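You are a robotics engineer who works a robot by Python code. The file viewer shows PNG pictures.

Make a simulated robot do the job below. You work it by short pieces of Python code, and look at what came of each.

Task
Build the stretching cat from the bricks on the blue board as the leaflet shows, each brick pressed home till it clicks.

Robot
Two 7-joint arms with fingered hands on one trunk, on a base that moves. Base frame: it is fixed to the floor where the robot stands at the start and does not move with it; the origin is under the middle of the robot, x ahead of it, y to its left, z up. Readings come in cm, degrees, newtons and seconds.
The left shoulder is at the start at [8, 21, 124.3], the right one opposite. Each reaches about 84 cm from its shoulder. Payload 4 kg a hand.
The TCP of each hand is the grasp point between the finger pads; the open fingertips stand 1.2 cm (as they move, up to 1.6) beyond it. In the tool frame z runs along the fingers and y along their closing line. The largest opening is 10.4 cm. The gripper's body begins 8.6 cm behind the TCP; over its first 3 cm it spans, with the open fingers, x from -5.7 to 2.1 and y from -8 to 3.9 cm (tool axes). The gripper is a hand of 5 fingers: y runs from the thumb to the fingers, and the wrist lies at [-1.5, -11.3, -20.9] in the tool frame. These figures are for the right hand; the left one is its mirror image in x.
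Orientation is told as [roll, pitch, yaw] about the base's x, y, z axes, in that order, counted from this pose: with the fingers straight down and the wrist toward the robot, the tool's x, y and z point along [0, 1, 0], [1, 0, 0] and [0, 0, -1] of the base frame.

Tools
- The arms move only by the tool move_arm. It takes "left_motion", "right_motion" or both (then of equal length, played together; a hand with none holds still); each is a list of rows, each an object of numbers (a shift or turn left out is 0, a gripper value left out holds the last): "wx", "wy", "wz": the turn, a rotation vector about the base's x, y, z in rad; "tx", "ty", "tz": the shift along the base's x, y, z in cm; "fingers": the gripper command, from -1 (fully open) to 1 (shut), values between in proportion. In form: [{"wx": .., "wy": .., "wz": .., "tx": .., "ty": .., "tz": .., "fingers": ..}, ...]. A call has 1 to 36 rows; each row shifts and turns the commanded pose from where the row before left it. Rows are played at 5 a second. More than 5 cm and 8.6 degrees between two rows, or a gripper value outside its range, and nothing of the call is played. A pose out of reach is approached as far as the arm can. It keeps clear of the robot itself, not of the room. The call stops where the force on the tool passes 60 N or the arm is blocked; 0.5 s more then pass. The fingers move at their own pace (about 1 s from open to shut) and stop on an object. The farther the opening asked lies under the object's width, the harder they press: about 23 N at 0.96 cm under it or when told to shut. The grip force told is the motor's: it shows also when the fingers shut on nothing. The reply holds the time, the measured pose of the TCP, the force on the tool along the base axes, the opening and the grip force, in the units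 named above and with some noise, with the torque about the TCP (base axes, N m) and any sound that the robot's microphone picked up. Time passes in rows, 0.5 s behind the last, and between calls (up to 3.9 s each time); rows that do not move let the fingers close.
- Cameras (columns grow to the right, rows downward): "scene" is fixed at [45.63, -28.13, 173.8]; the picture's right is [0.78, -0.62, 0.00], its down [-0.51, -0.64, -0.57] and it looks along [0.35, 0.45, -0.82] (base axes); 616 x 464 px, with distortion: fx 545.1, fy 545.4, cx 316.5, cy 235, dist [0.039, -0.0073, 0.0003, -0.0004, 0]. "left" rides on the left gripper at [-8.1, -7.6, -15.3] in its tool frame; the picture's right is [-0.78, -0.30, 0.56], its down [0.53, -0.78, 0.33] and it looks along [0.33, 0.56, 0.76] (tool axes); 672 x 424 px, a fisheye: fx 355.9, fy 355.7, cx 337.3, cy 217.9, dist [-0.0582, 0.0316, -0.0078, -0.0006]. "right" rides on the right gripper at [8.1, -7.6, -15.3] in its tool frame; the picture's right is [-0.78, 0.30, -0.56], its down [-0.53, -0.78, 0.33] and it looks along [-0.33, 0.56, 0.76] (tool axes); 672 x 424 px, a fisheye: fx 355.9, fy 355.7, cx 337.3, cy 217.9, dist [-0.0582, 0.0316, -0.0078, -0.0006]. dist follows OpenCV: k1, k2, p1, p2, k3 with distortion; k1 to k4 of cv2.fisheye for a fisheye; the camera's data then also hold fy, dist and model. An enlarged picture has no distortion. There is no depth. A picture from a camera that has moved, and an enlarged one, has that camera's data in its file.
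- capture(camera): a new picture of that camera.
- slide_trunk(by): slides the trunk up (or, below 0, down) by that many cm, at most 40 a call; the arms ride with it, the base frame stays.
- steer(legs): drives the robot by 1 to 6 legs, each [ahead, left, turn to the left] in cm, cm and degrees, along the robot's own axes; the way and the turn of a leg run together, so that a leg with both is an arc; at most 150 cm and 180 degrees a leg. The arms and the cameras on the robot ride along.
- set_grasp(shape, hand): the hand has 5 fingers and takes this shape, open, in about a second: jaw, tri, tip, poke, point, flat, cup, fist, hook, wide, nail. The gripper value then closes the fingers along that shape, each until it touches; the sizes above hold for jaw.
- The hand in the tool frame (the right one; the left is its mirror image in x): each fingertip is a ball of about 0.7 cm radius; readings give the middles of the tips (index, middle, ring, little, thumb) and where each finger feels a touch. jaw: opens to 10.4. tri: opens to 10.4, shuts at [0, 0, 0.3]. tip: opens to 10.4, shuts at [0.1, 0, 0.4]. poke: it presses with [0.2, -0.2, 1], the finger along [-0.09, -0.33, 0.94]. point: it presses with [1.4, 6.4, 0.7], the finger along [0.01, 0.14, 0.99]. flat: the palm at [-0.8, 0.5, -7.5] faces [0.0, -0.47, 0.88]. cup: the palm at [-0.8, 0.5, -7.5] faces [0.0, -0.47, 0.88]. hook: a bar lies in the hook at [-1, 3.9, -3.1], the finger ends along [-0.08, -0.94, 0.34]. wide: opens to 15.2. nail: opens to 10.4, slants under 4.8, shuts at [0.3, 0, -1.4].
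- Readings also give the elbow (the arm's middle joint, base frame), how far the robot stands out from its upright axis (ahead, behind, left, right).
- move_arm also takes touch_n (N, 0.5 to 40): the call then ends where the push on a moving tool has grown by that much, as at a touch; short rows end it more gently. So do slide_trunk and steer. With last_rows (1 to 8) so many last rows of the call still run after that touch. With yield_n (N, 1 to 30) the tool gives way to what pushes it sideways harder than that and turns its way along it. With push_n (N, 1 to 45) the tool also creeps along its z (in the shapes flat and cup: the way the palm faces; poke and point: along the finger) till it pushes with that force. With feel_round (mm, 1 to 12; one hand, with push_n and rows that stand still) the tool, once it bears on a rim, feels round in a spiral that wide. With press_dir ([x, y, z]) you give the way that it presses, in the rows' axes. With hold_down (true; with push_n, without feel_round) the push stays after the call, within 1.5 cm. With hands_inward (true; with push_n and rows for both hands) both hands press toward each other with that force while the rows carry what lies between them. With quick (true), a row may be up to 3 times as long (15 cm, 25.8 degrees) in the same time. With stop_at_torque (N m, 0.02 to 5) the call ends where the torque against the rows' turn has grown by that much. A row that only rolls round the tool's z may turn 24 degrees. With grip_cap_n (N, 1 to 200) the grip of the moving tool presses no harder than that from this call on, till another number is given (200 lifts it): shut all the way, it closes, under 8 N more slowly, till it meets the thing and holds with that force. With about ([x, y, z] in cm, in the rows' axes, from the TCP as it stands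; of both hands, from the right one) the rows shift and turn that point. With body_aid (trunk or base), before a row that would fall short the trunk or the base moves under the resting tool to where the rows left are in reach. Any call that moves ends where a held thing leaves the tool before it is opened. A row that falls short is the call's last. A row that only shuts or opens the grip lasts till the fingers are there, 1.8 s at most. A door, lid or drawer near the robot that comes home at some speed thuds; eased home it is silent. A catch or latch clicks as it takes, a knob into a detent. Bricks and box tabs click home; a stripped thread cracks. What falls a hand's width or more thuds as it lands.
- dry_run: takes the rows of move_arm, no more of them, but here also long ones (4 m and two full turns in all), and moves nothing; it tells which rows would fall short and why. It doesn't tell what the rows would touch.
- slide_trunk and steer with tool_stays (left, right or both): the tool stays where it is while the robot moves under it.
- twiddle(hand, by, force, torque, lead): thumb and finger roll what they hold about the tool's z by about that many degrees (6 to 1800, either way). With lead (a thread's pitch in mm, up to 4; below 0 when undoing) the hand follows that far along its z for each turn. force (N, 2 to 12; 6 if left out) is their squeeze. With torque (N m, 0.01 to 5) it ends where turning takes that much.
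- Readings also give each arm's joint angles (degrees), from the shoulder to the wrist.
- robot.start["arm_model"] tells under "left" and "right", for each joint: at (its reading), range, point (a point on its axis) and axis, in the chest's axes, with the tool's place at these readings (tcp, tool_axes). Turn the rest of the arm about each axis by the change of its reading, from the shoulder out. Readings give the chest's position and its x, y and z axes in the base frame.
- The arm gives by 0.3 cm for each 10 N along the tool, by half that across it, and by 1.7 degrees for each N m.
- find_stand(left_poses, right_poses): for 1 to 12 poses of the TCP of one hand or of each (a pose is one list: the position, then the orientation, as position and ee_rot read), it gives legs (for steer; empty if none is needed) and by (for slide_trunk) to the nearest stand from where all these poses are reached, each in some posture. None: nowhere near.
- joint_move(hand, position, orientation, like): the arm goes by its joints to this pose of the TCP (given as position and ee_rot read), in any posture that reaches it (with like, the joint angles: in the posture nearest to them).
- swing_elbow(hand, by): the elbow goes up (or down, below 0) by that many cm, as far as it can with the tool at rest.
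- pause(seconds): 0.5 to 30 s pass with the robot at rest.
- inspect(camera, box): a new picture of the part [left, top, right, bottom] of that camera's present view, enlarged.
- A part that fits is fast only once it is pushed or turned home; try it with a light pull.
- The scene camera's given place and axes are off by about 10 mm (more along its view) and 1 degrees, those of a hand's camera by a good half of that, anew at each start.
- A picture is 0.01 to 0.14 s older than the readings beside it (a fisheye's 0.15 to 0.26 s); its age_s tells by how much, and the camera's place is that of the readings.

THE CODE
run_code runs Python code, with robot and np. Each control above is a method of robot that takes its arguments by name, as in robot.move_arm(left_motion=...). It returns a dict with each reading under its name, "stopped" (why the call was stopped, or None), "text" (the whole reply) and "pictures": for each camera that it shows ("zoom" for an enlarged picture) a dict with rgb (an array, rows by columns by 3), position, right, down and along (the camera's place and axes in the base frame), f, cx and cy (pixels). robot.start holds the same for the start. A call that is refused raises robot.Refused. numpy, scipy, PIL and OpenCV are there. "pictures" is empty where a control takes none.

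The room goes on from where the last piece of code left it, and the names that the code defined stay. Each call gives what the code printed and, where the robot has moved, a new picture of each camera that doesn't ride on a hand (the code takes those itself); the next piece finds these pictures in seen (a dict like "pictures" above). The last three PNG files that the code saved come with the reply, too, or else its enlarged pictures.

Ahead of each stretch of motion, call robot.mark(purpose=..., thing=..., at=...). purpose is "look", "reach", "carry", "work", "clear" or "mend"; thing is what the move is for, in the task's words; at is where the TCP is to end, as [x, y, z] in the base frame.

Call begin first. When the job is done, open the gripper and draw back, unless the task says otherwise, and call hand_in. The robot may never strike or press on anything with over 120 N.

Request:
begin()

```text
The code runs in /workdir/runs/start0.
t: 0.0
left_position: [45.38, 28.6, 104.42]
left_ee_rot: [0.0, 0.1, 0.0]
left_contact_force: [0.2, 0.2, 0.2]
left_wrist_torque: [-0.02, -0.02, -0.03]
left_gripper_width: 10.38
left_grip_force: 0.0
left_shape: jaw
left_fingertips: [[-0.66, 5.74, 0.29], [1.16, 5.9, 0.47], [2.82, 5.89, 0.05], [4.28, 5.66, -1.92], [0.0, -5.92, 0.23]]
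left_joint angles: [20.8, 31.8, -2.8, 120.9, 13.4, -115.8, -8.2]
left_elbow: [21.12, 26.22, 97.95]
right_position: [59.08, -11.13, 109.74]
right_ee_rot: [-0.1, 0.0, 0.0]
right_contact_force: [0.5, -0.9, -0.2]
right_wrist_torque: [-0.01, -0.01, 0.0]
right_gripper_width: 10.34
right_grip_force: 0.1
right_shape: jaw
right_fingertips: [[0.63, 5.8, 0.3], [-1.12, 5.92, 0.43], [-2.82, 5.88, -0.04], [-4.27, 5.71, -1.88], [0.08, -5.93, 0.15]]
right_joint angles: [-24.4, 56.0, 18.9, 90.0, -21.0, -104.3, -4.2]
right_elbow: [29.32, -10.87, 106.03]
trunk travel left (down, up): [-61.8, 22.2]
robot x, y, heading: [0.14, 0.33, 0.1]
stands out: [66.6, 27.0, 34.8, 28.6]
chest position: [1.09, 0.79, 124.76]
chest axes: [[1.0, -0.0004, -0.0095], [0.0003, 1.0, -0.0071], [0.0095, 0.0071, 0.9999]]
at 0 s; pictures: scene
```

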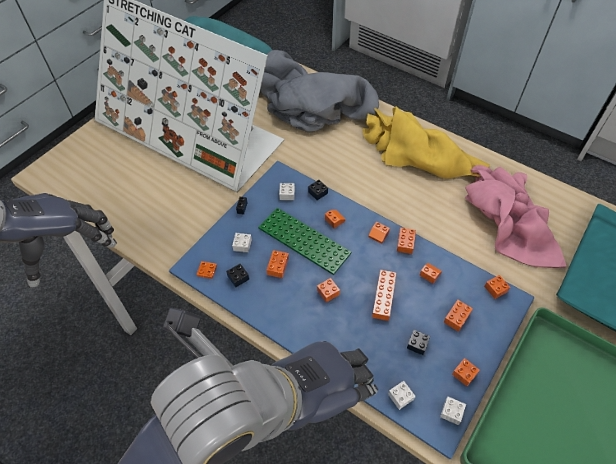

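```python
from PIL import Image
import cv2
print(robot.start.keys())
print({k:v for k,v in robot.start['pictures']['scene'].items() if k!='rgb'})
r=robot.inspect(camera='scene',box=[85,0,275,195])
print(r['text'])
z=r['pictures']['zoom']; print(z['rgb'].shape,{k:v for k,v in z.items() if k!='rgb'})
r=robot.inspect(camera='scene',box=[160,150,550,460])
```

```text
dict_keys(['stopped', 'text', 't', 'left_position', 'left_ee_rot', 'left_contact_force', 'left_wrist_torque', 'left_gripper_width', 'left_grip_force', 'left_shape', 'left_fingertips', 'left_joint angles', 'left_elbow', 'right_position', 'right_ee_rot', 'right_contact_force', 'right_wrist_torque', 'right_gripper_width', 'right_grip_force', 'right_shape', 'right_fingertips', 'right_joint angles', 'right_elbow', 'trunk travel left (down, up)', 'robot x, y, heading', 'stands out', 'chest position', 'chest axes', 'pictures', 'arm_model'])
{'position': array([ 45.63, -28.13, 173.8 ]), 'right': array([ 0.7826, -0.6225,  0.    ]), 'down': array([-0.5117, -0.6433, -0.5694]), 'along': array([ 0.3545,  0.4456, -0.822 ]), 'f': 545.1, 'cx': 316.5, 'cy': 235.0, 'fy': 545.4, 'dist': array([ 0.039 , -0.0073,  0.0003, -0.0004,  0.    ]), 'model': 'radial', 'age_s': 0.136}
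2.39 times; it has an f, cx and cy of its own
(462, 616, 3) {'position': array([ 45.63, -28.13, 173.8 ]), 'right': array([ 0.7826, -0.6225,  0.    ]), 'down': array([-0.5117, -0.6433, -0.5694]), 'along': array([ 0.3545,  0.4456, -0.822 ]), 'f': 1301.1, 'cx': 631.2, 'cy': 556.8, 'age_s': 0.136}
at 0 s; pictures: 002_zoom.png, 003_zoom.png
```

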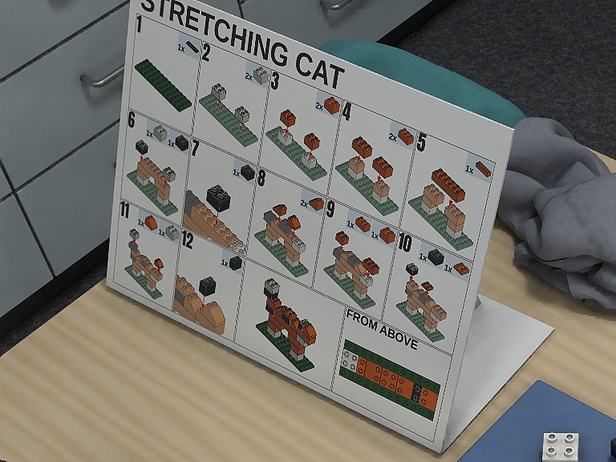

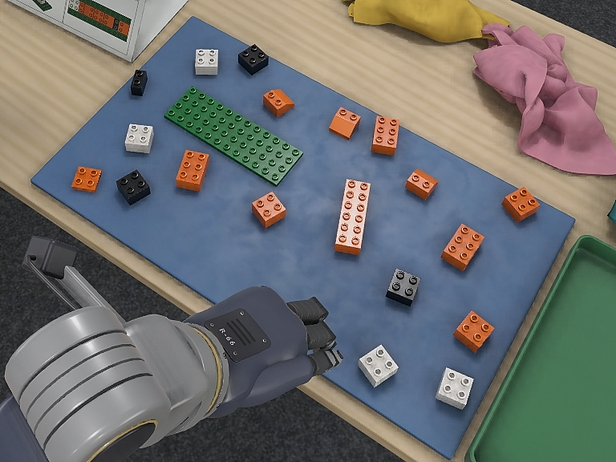

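```python
def zoom(cam,box,name=None,scale=1):
    r=robot.inspect(camera=cam,box=[int(b) for b in box]); z=r['pictures']['zoom']
    if name:
        im=Image.fromarray(z['rgb'])
        if scale!=1: im=im.resize((int(im.width*scale),int(im.height*scale)),Image.LANCZOS)
        im.save(name)
    return z
z1=zoom('scene',[98,10,198,85],'a.png',2)
z2=zoom('scene',[165,35,265,110],'b.png',2)
z3=zoom('scene',[92,55,192,130],'c.png',2)
```

```text
at 0 s; pictures: a.png, b.png, c.png
```

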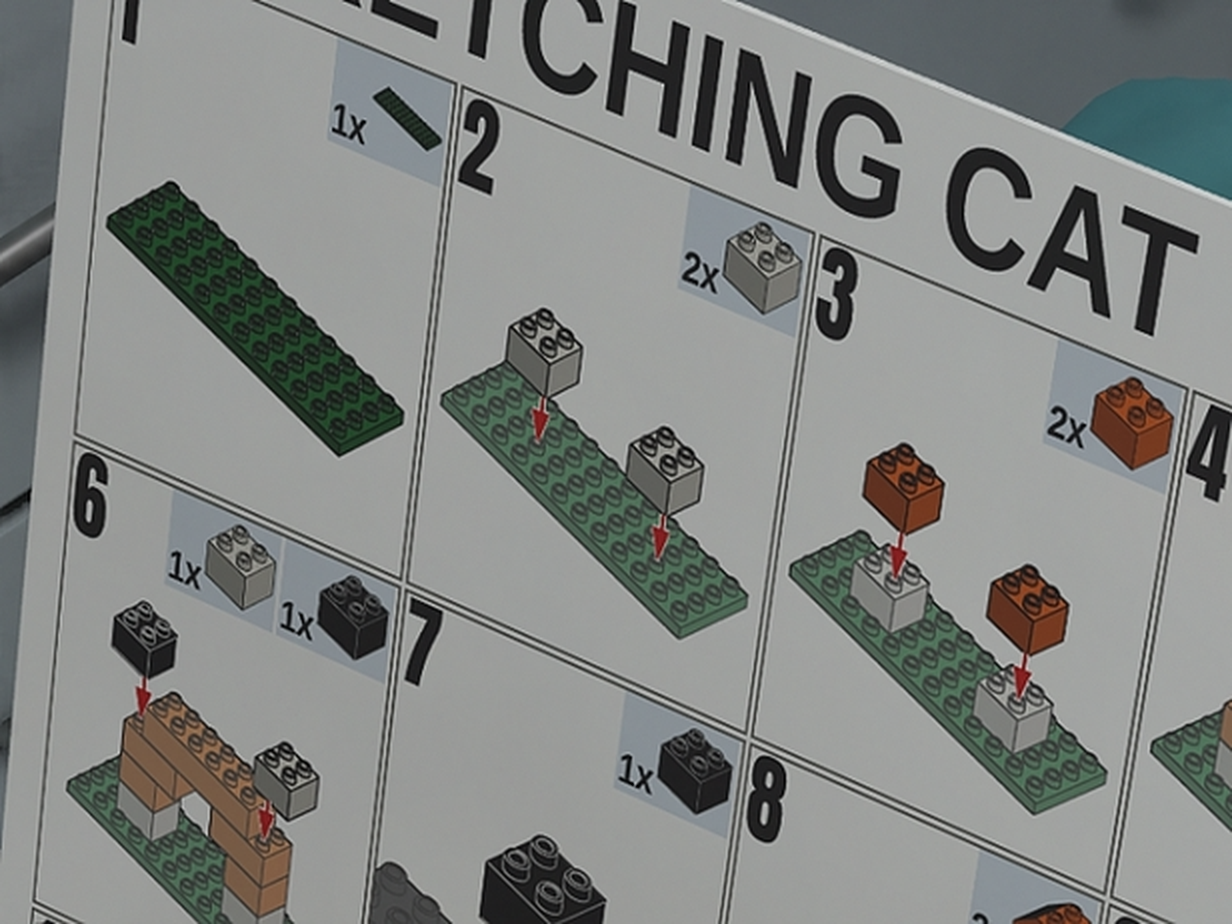

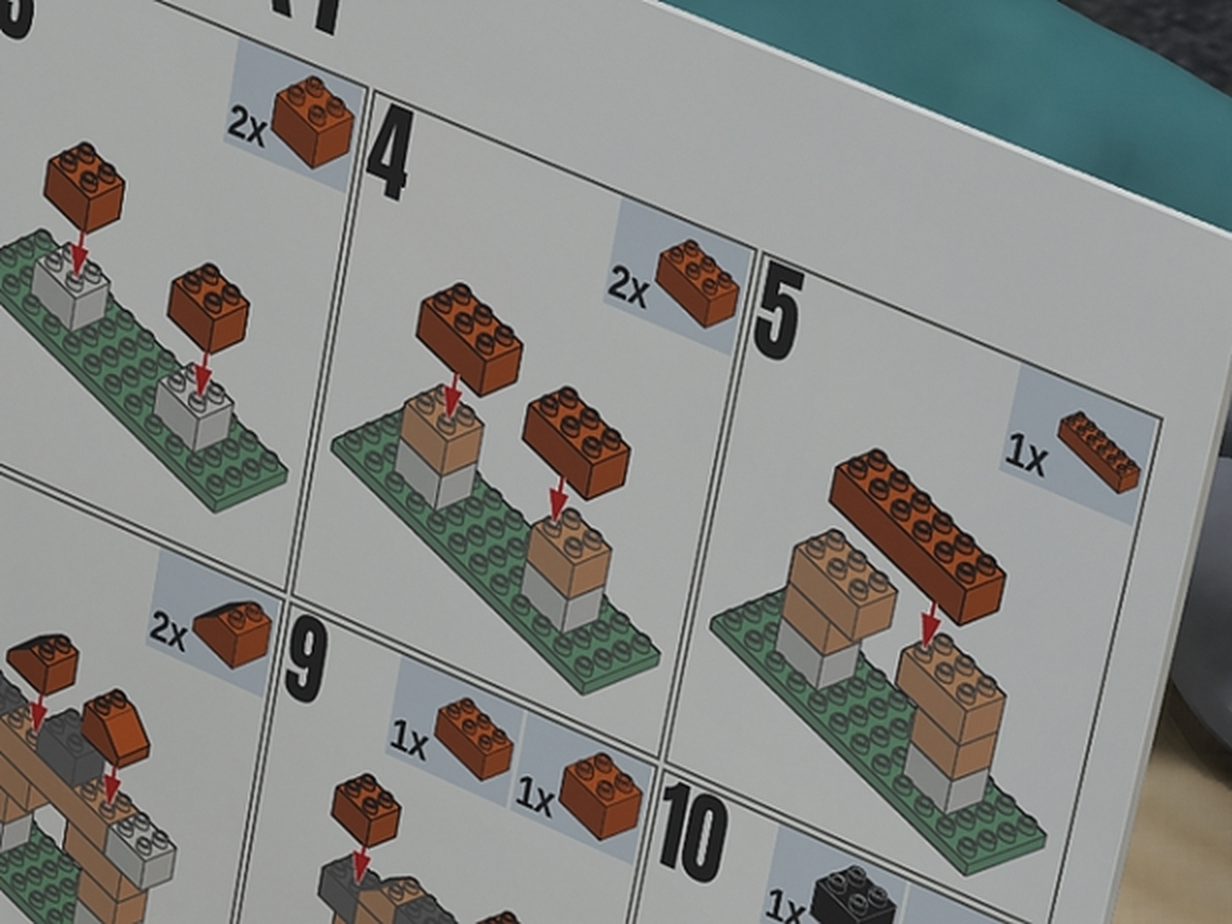

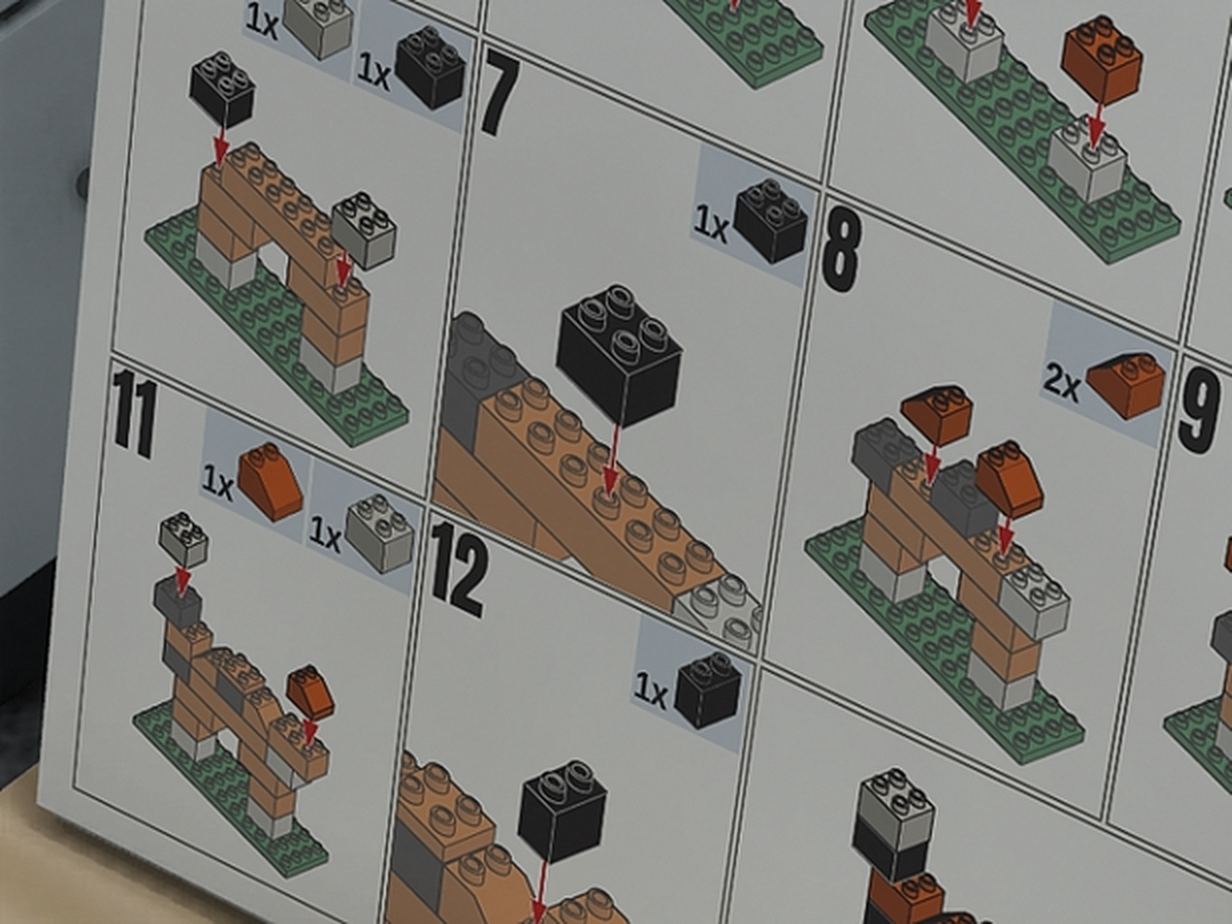

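```python
z4=zoom('scene',[155,72,255,147],'a.png',2)
z5=zoom('scene',[90,85,190,160],'b.png',2)
z6=zoom('scene',[148,112,248,187],'c.png',2)
```

```text
at 0 s; pictures: a.png, b.png, c.png
```

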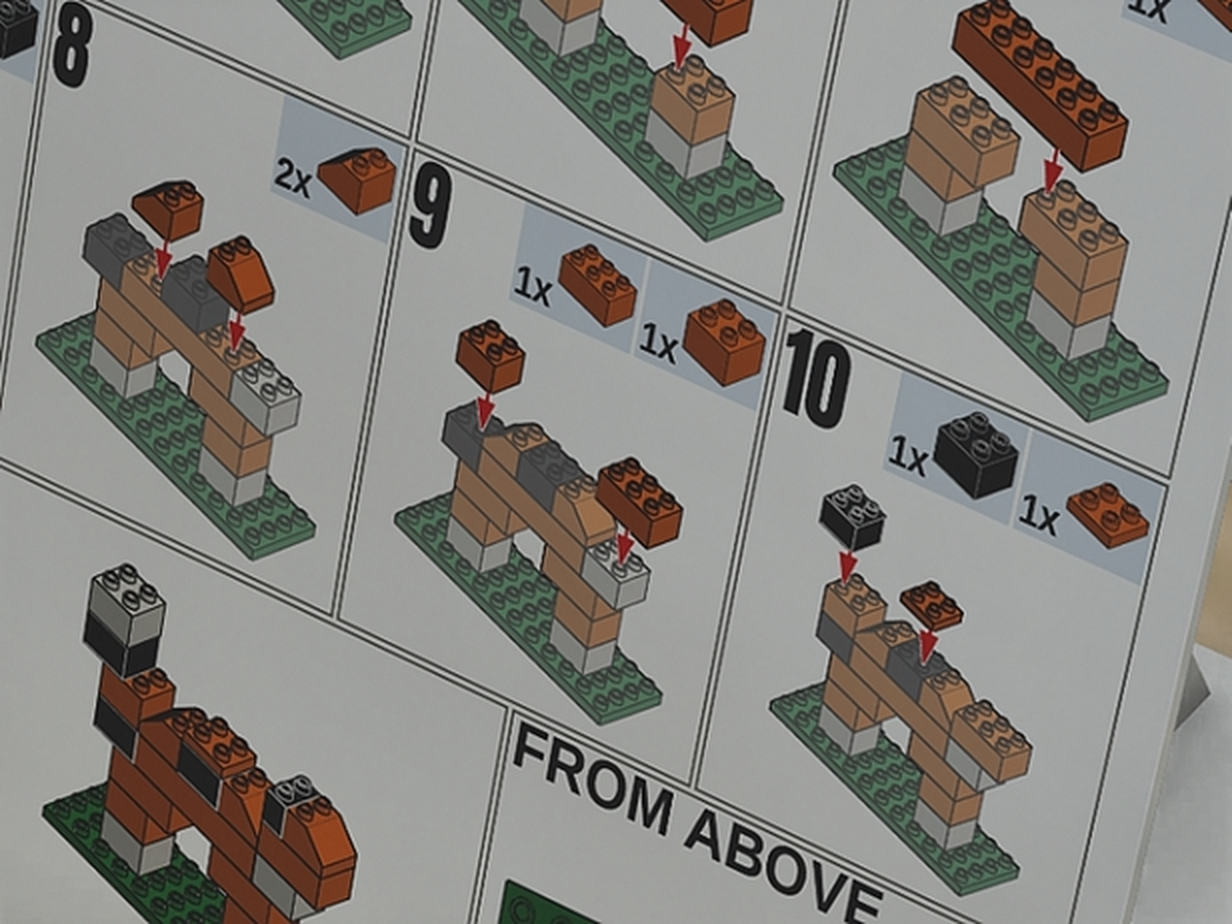

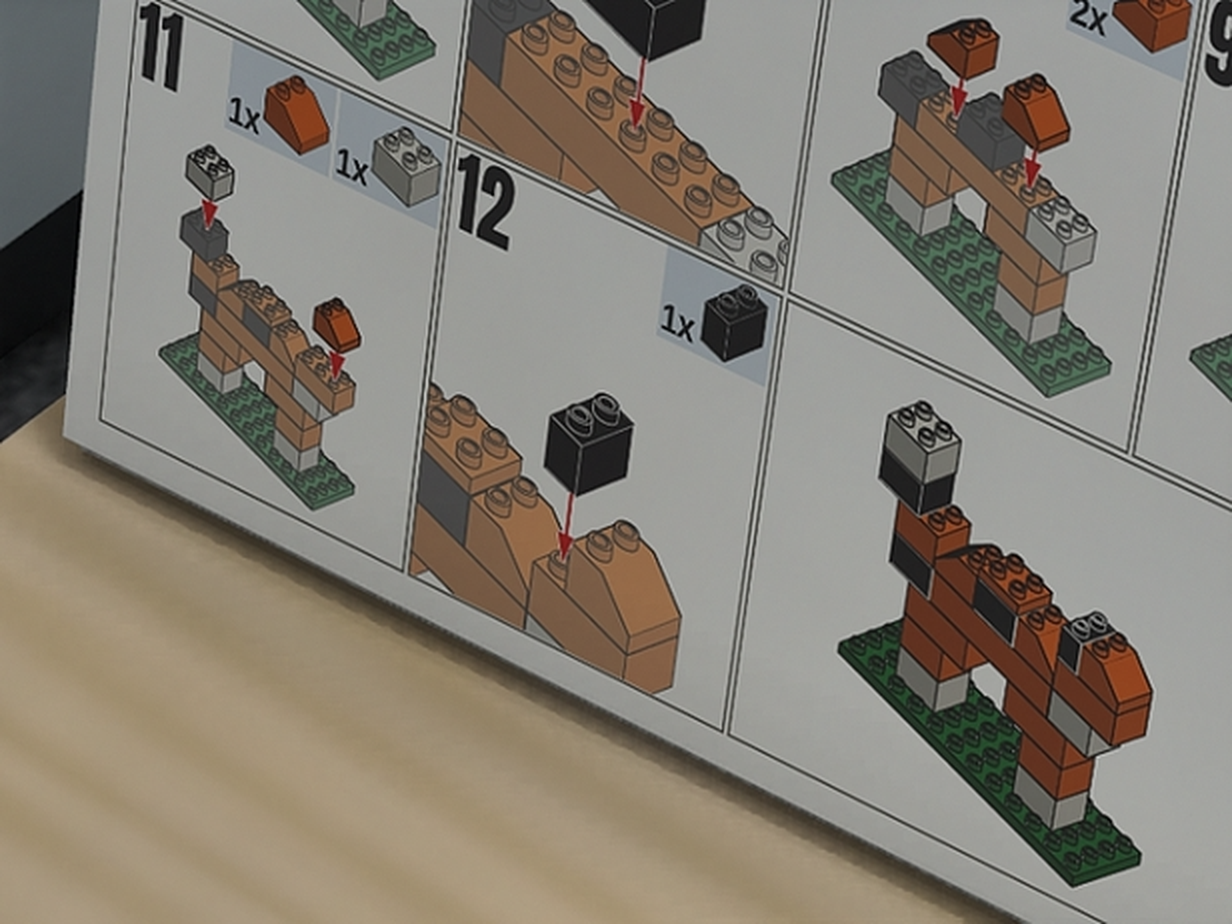

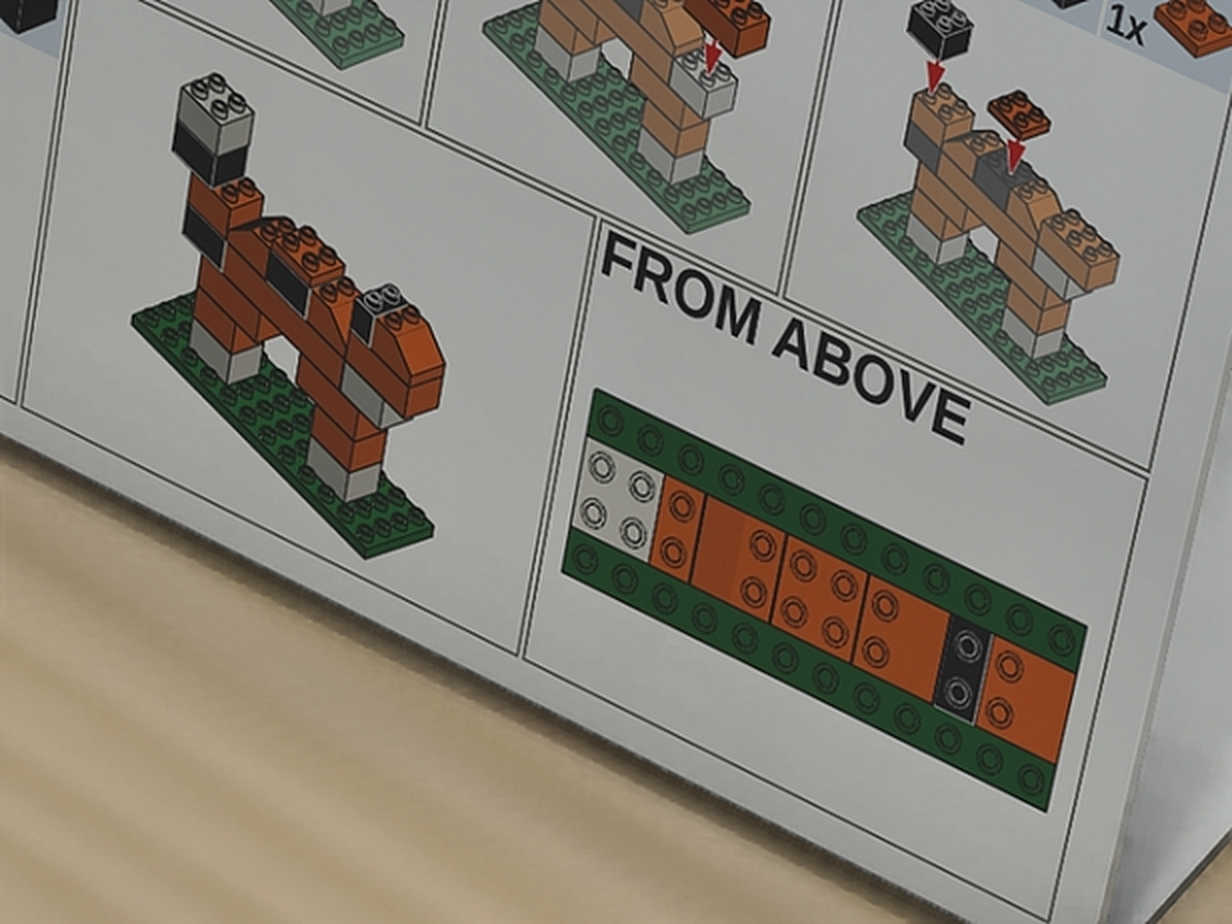

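```python
def save(rgb,name,scale=1):
    im=Image.fromarray(rgb)
    if scale!=1: im=im.resize((int(im.width*scale),int(im.height*scale)),Image.LANCZOS)
    im.save(name)
def cap(cam):
    return robot.capture(camera=cam)['pictures'][cam]
L0=cap('left');R0=cap('right');S0=cap('scene')
save(L0['rgb'],'a.png',2);save(R0['rgb'],'b.png',2);save(S0['rgb'],'c.png',2)
for p in (L0,R0): print({k:v for k,v in p.items() if k!='rgb'})
print(robot.start['arm_model'])
```

```text
{'position': array([ 37.63,  20.39, 119.69]), 'right': array([-0.296 , -0.7772, -0.5553]), 'down': array([-0.7772,  0.5339, -0.333 ]), 'along': array([ 0.5553,  0.333 , -0.7621]), 'f': 355.9, 'cx': 337.3, 'cy': 217.9, 'fy': 355.7, 'dist': array([-0.0582,  0.0316, -0.0078, -0.0006]), 'model': 'fisheye', 'age_s': 0.239}
{'position': array([ 51.3 ,  -3.12, 125.04]), 'right': array([ 0.2963, -0.7757,  0.5573]), 'down': array([-0.7773, -0.5349, -0.3311]), 'along': array([ 0.5549, -0.3351, -0.7615]), 'f': 355.9, 'cx': 337.3, 'cy': 217.9, 'fy': 355.7, 'dist': array([-0.0582,  0.0316, -0.0078, -0.0006]), 'model': 'fisheye', 'age_s': 0.161}
{'left': {'at': [20.83, 31.84, -2.78, 120.89, 13.43, -115.78, -8.18], 'range': [[-107.0, 107.0], [-66.0, 124.0], [-147.0, 147.0], [2.0, 147.0], [-164.0, 164.0], [-115.0, 115.0], [-172.0, 172.0]], 'point': [[6.76, 20.07, 6.76], [6.82, 20.12, -0.24], [11.33, 21.86, -7.83], [20.25, 25.42, -26.61], [22.72, 25.96, -17.14], [31.57, 28.35, 1.08], [35.89, 28.42, -4.43]], 'axis': [[-0.0095, -0.0071, 0.9999], [0.3556, -0.9346, -0.0033], [-0.5011, -0.1936, 0.8434], [0.3168, -0.948, -0.0294], [-0.4337, -0.1173, -0.8934], [0.1122, -0.9908, 0.0756], [-0.6164, -0.0097, 0.7874]], 'slides': [False, False, False, False, False, False, False], 'tcp': [43.3, 27.11, -19.64], 'tool_axes': [[-0.0002, 0.9999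, 0.0122], [0.9998, -0.0001, 0.0184], [0.0184, 0.0122, -0.9998]]}, 'right': {'at': [-24.39, 55.99, 18.86, 89.97, -20.96, -104.3, -4.25], 'range': [[-107.0, 107.0], [-66.0, 124.0], [-147.0, 147.0], [2.0, 147.0], [-164.0, 164.0], [-115.0, 115.0], [-172.0, 172.0]], 'point': [[6.76, -21.93, 6.46], [6.83, -21.88, -0.54], [13.67, -18.76, -5.48], [28.42, -11.33, -18.61], [32.74, -12.8, -9.93], [45.15, -14.46, 6.18], [49.47, -14.39, 0.67]], 'axis': [[0.0095, 0.0071, -0.9999], [0.413, -0.9107, -0.0026], [0.7602, 0.3462, -0.5497], [0.2287, -0.9346, -0.2724], [0.6085, -0.0812, 0.7894], [-0.0582, -0.9966, -0.0576], [0.6166, 0.0095, -0.7872]], 'slides': [False, False, False, False, False, False, False], 'tcp': [56.89, -12.71, -14.51], 'tool_axes': [[-0.0001, 0.9999, 0.012], [0.9998, -0.0001, 0.0187], [0.0187, 0.012, -0.9998]]}}
at 0 s; pictures: a.png, b.png, c.png
```

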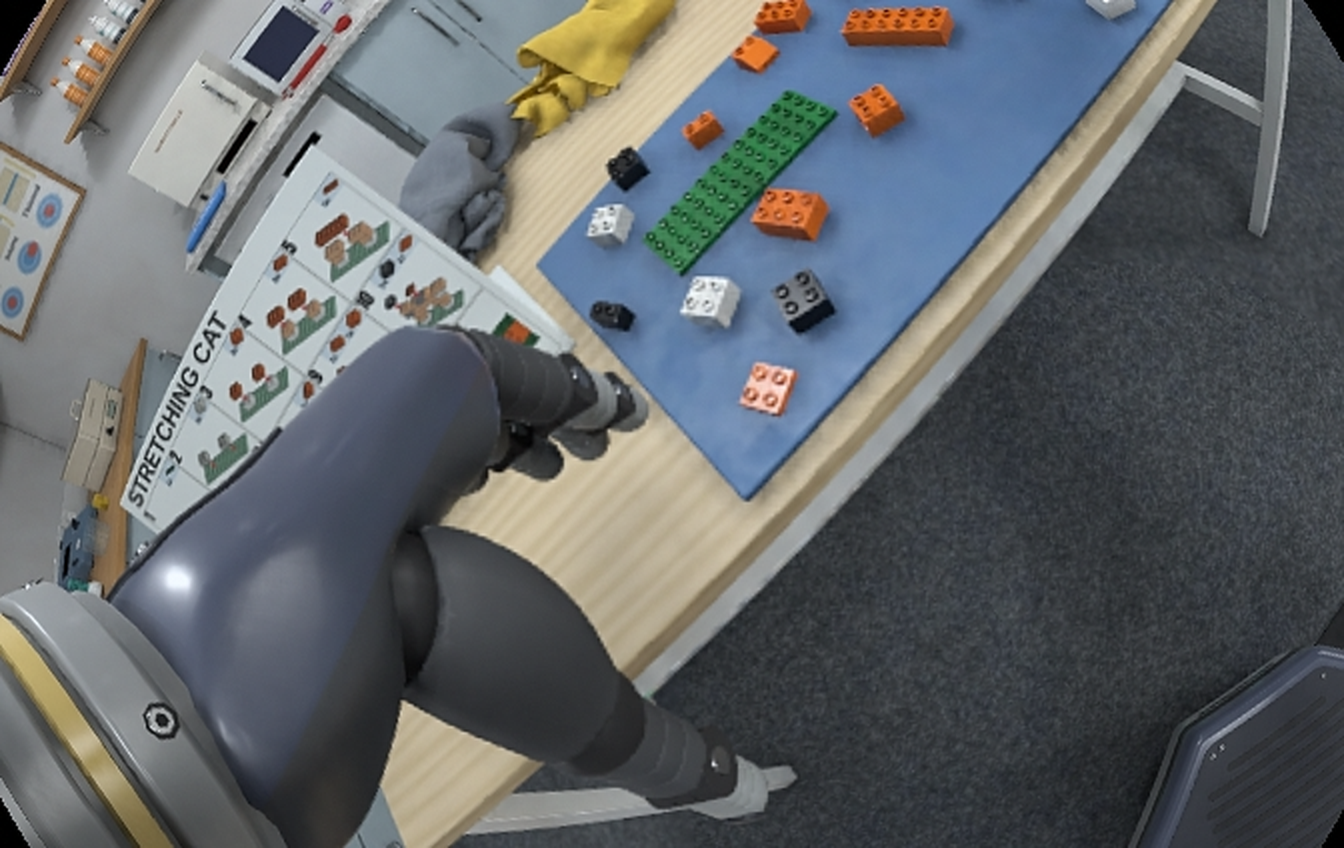

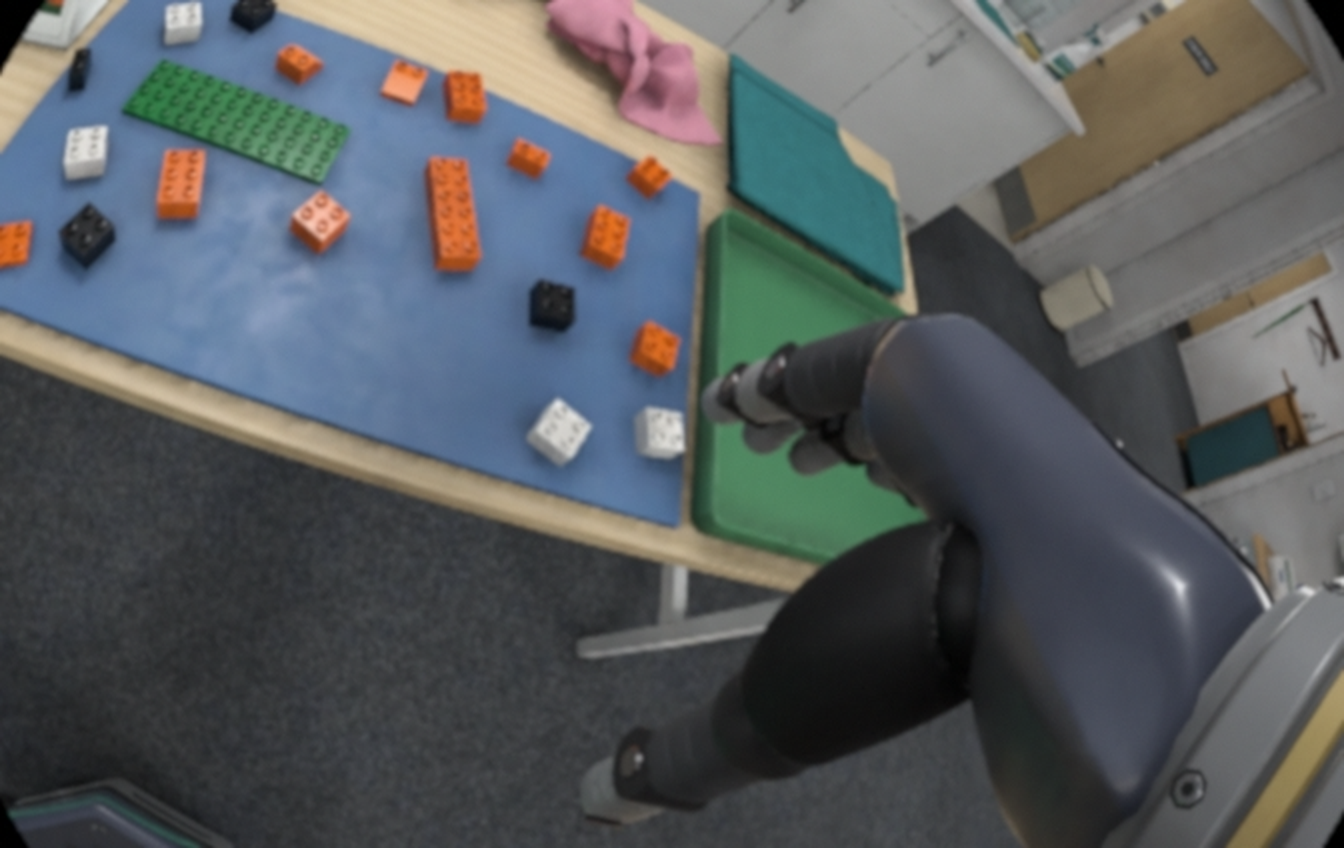

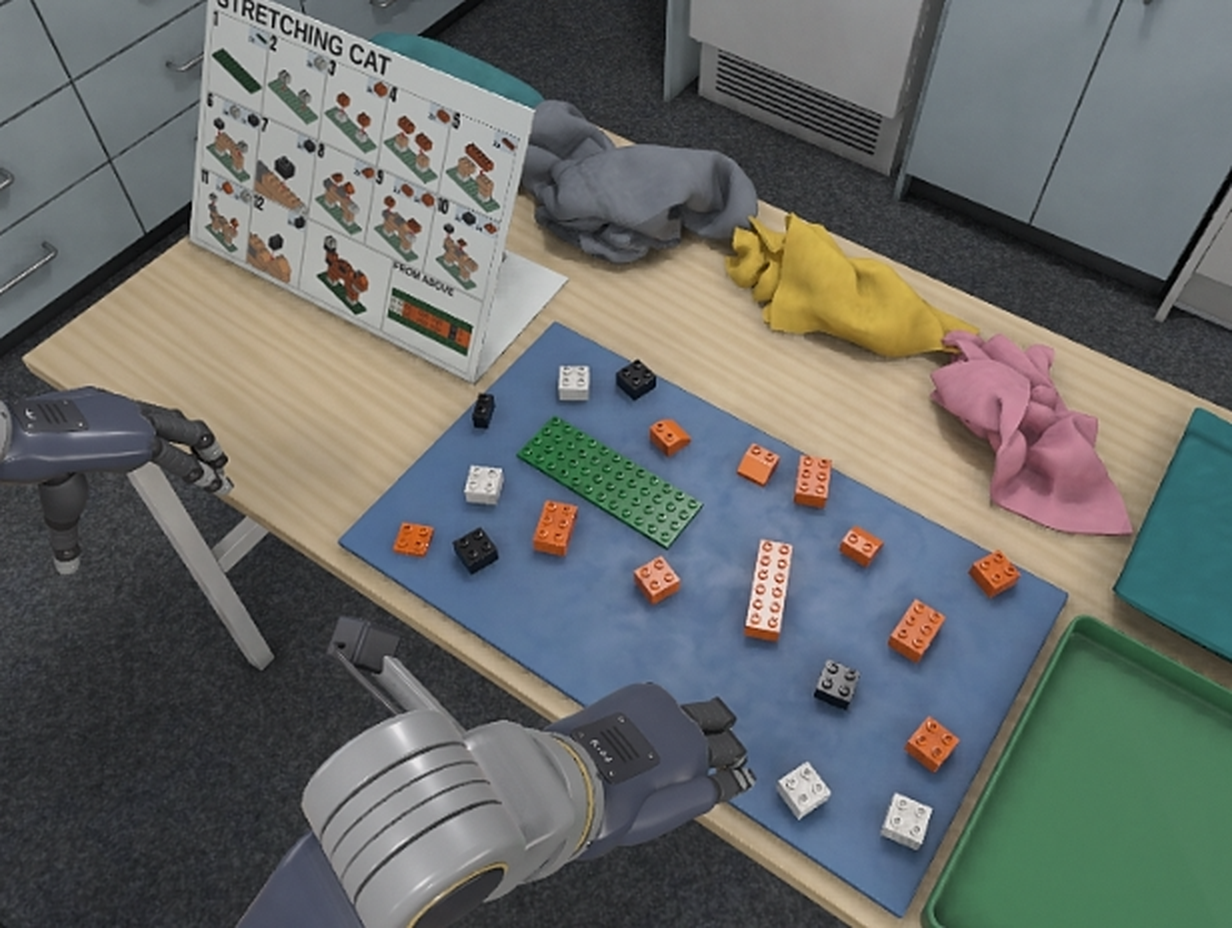

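```python
from scipy.spatial.transform import Rotation as Rot
from scipy.optimize import least_squares
np.set_printoptions(precision=2,suppress=True,linewidth=150)
def camR(p):
    M=np.stack([p['right'],p['down'],p['along']],1).astype(float)
    u,s,vt=np.linalg.svd(M); return u@vt
def Kof(p): return np.array([[p['f'],0,p['cx']],[0,p.get('fy',p['f']),p['cy']],[0,0,1.]])
def undist(p,uv):
    uv=np.asarray(uv,float).reshape(-1,1,2)
    m=p.get('model')
    if m=='fisheye': n=cv2.fisheye.undistortPoints(uv,Kof(p),np.array(p['dist'],float))
    elif m=='radial': n=cv2.undistortPoints(uv,Kof(p),np.array(p['dist'],float))
    else: n=cv2.undistortPoints(uv,Kof(p),None)
    n=n.reshape(-1,2); return np.c_[n,np.ones(len(n))]
def rays(p,uv):
    d=undist(p,uv)@camR(p).T
    return d/np.linalg.norm(d,axis=1,keepdims=True)
def projc(p,Xc):
    Xc=np.asarray(Xc,float).reshape(-1,3)
    m=p.get('model'); x=Xc[:,0]/Xc[:,2]; y=Xc[:,1]/Xc[:,2]
    if m=='fisheye':
        k=p['dist']; r=np.hypot(Xc[:,0],Xc[:,1])+1e-12; th=np.arctan2(r,Xc[:,2])
        td=th*(1+k[0]*th**2+k[1]*th**4+k[2]*th**6+k[3]*th**8); x=Xc[:,0]/r*td; y=Xc[:,1]/r*td
    elif m=='radial':
        k=p['dist']; r2=x*x+y*y; g=1+k[0]*r2+k[1]*r2**2+k[4]*r2**3
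        x,y=x*g+2*k[2]*x*y+k[3]*(r2+2*x*x), y*g+k[2]*(r2+2*y*y)+2*k[3]*x*y
    return np.c_[p['f']*x+p['cx'],p.get('fy',p['f'])*y+p['cy']]
def proj(p,X):
    return projc(p,(np.asarray(X,float).reshape(-1,3)-p['position'])@camR(p))
def onz(p,uv,z):
    d=rays(p,uv); t=(z-p['position'][2])/d[:,2]
    return p['position']+d*t[:,None]
def tri(obs):
    A=np.zeros((3,3));b=np.zeros(3)
    for p,uv in obs:
        d=rays(p,uv)[0]; M=np.eye(3)-np.outer(d,d); A+=M;b+=M@p['position']
    X=np.linalg.solve(A,b)
    return X,[np.linalg.norm(np.cross(rays(p,uv)[0],X-p['position'])) for p,uv in obs]
h=lambda u,v:((u+.5)/2-.5,(v+.5)/2-.5)
pts={'b_nl':[(S0,h(340,542)),(L0,h(747,497))],
'b_fl':[(S0,h(555,322)),(L0,h(537,264))],
'b_fr':[(S0,h(1067,594)),(R0,h(699,193))],
'b_nr':[(S0,h(901,913)),(R0,h(679,524))],
'p_nl':[(S0,h(517,455)),(L0,h(681,271)),(R0,h(124,107))],
'p_fl':[(S0,h(555,416)),(L0,h(643,238)),(R0,h(163,61))],
'p_fr':[(S0,h(703,505)),(L0,h(787,90)),(R0,h(349,127))],
'p_nr':[(S0,h(667,544)),(L0,h(836,112)),(R0,h(322,180))]}
for k,o in pts.items():
    X,e=tri(o); print(k,X,np.array(e))
zA=zoom('scene',[250,190,360,280],'a.png',2)
zB=zoom('scene',[190,170,310,295],'b.png',2)
zC=zoom('scene',[310,200,450,325],'c.png',2)
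```

```text
b_nl [57.78 33.42 81.81] [0.44 0.44]
b_fl [91.12 43.57 82.04] [0.38 0.38]
b_fr [108.04 -14.84  82.93] [0.3 0.3]
b_nr [ 75.51 -24.9   82.3 ] [0.37 0.37]
p_nl [77.7  30.82 82.26] [0.76 0.42 0.79]
p_fl [83.63 32.43 82.33] [0.65 0.51 0.66]
p_fr [88.97 14.61 81.82] [0.83 0.62 0.65]
p_nr [83.19 13.01 81.58] [0.64 0.41 0.77]
at 0 s; pictures: a.png, b.png, c.png
```

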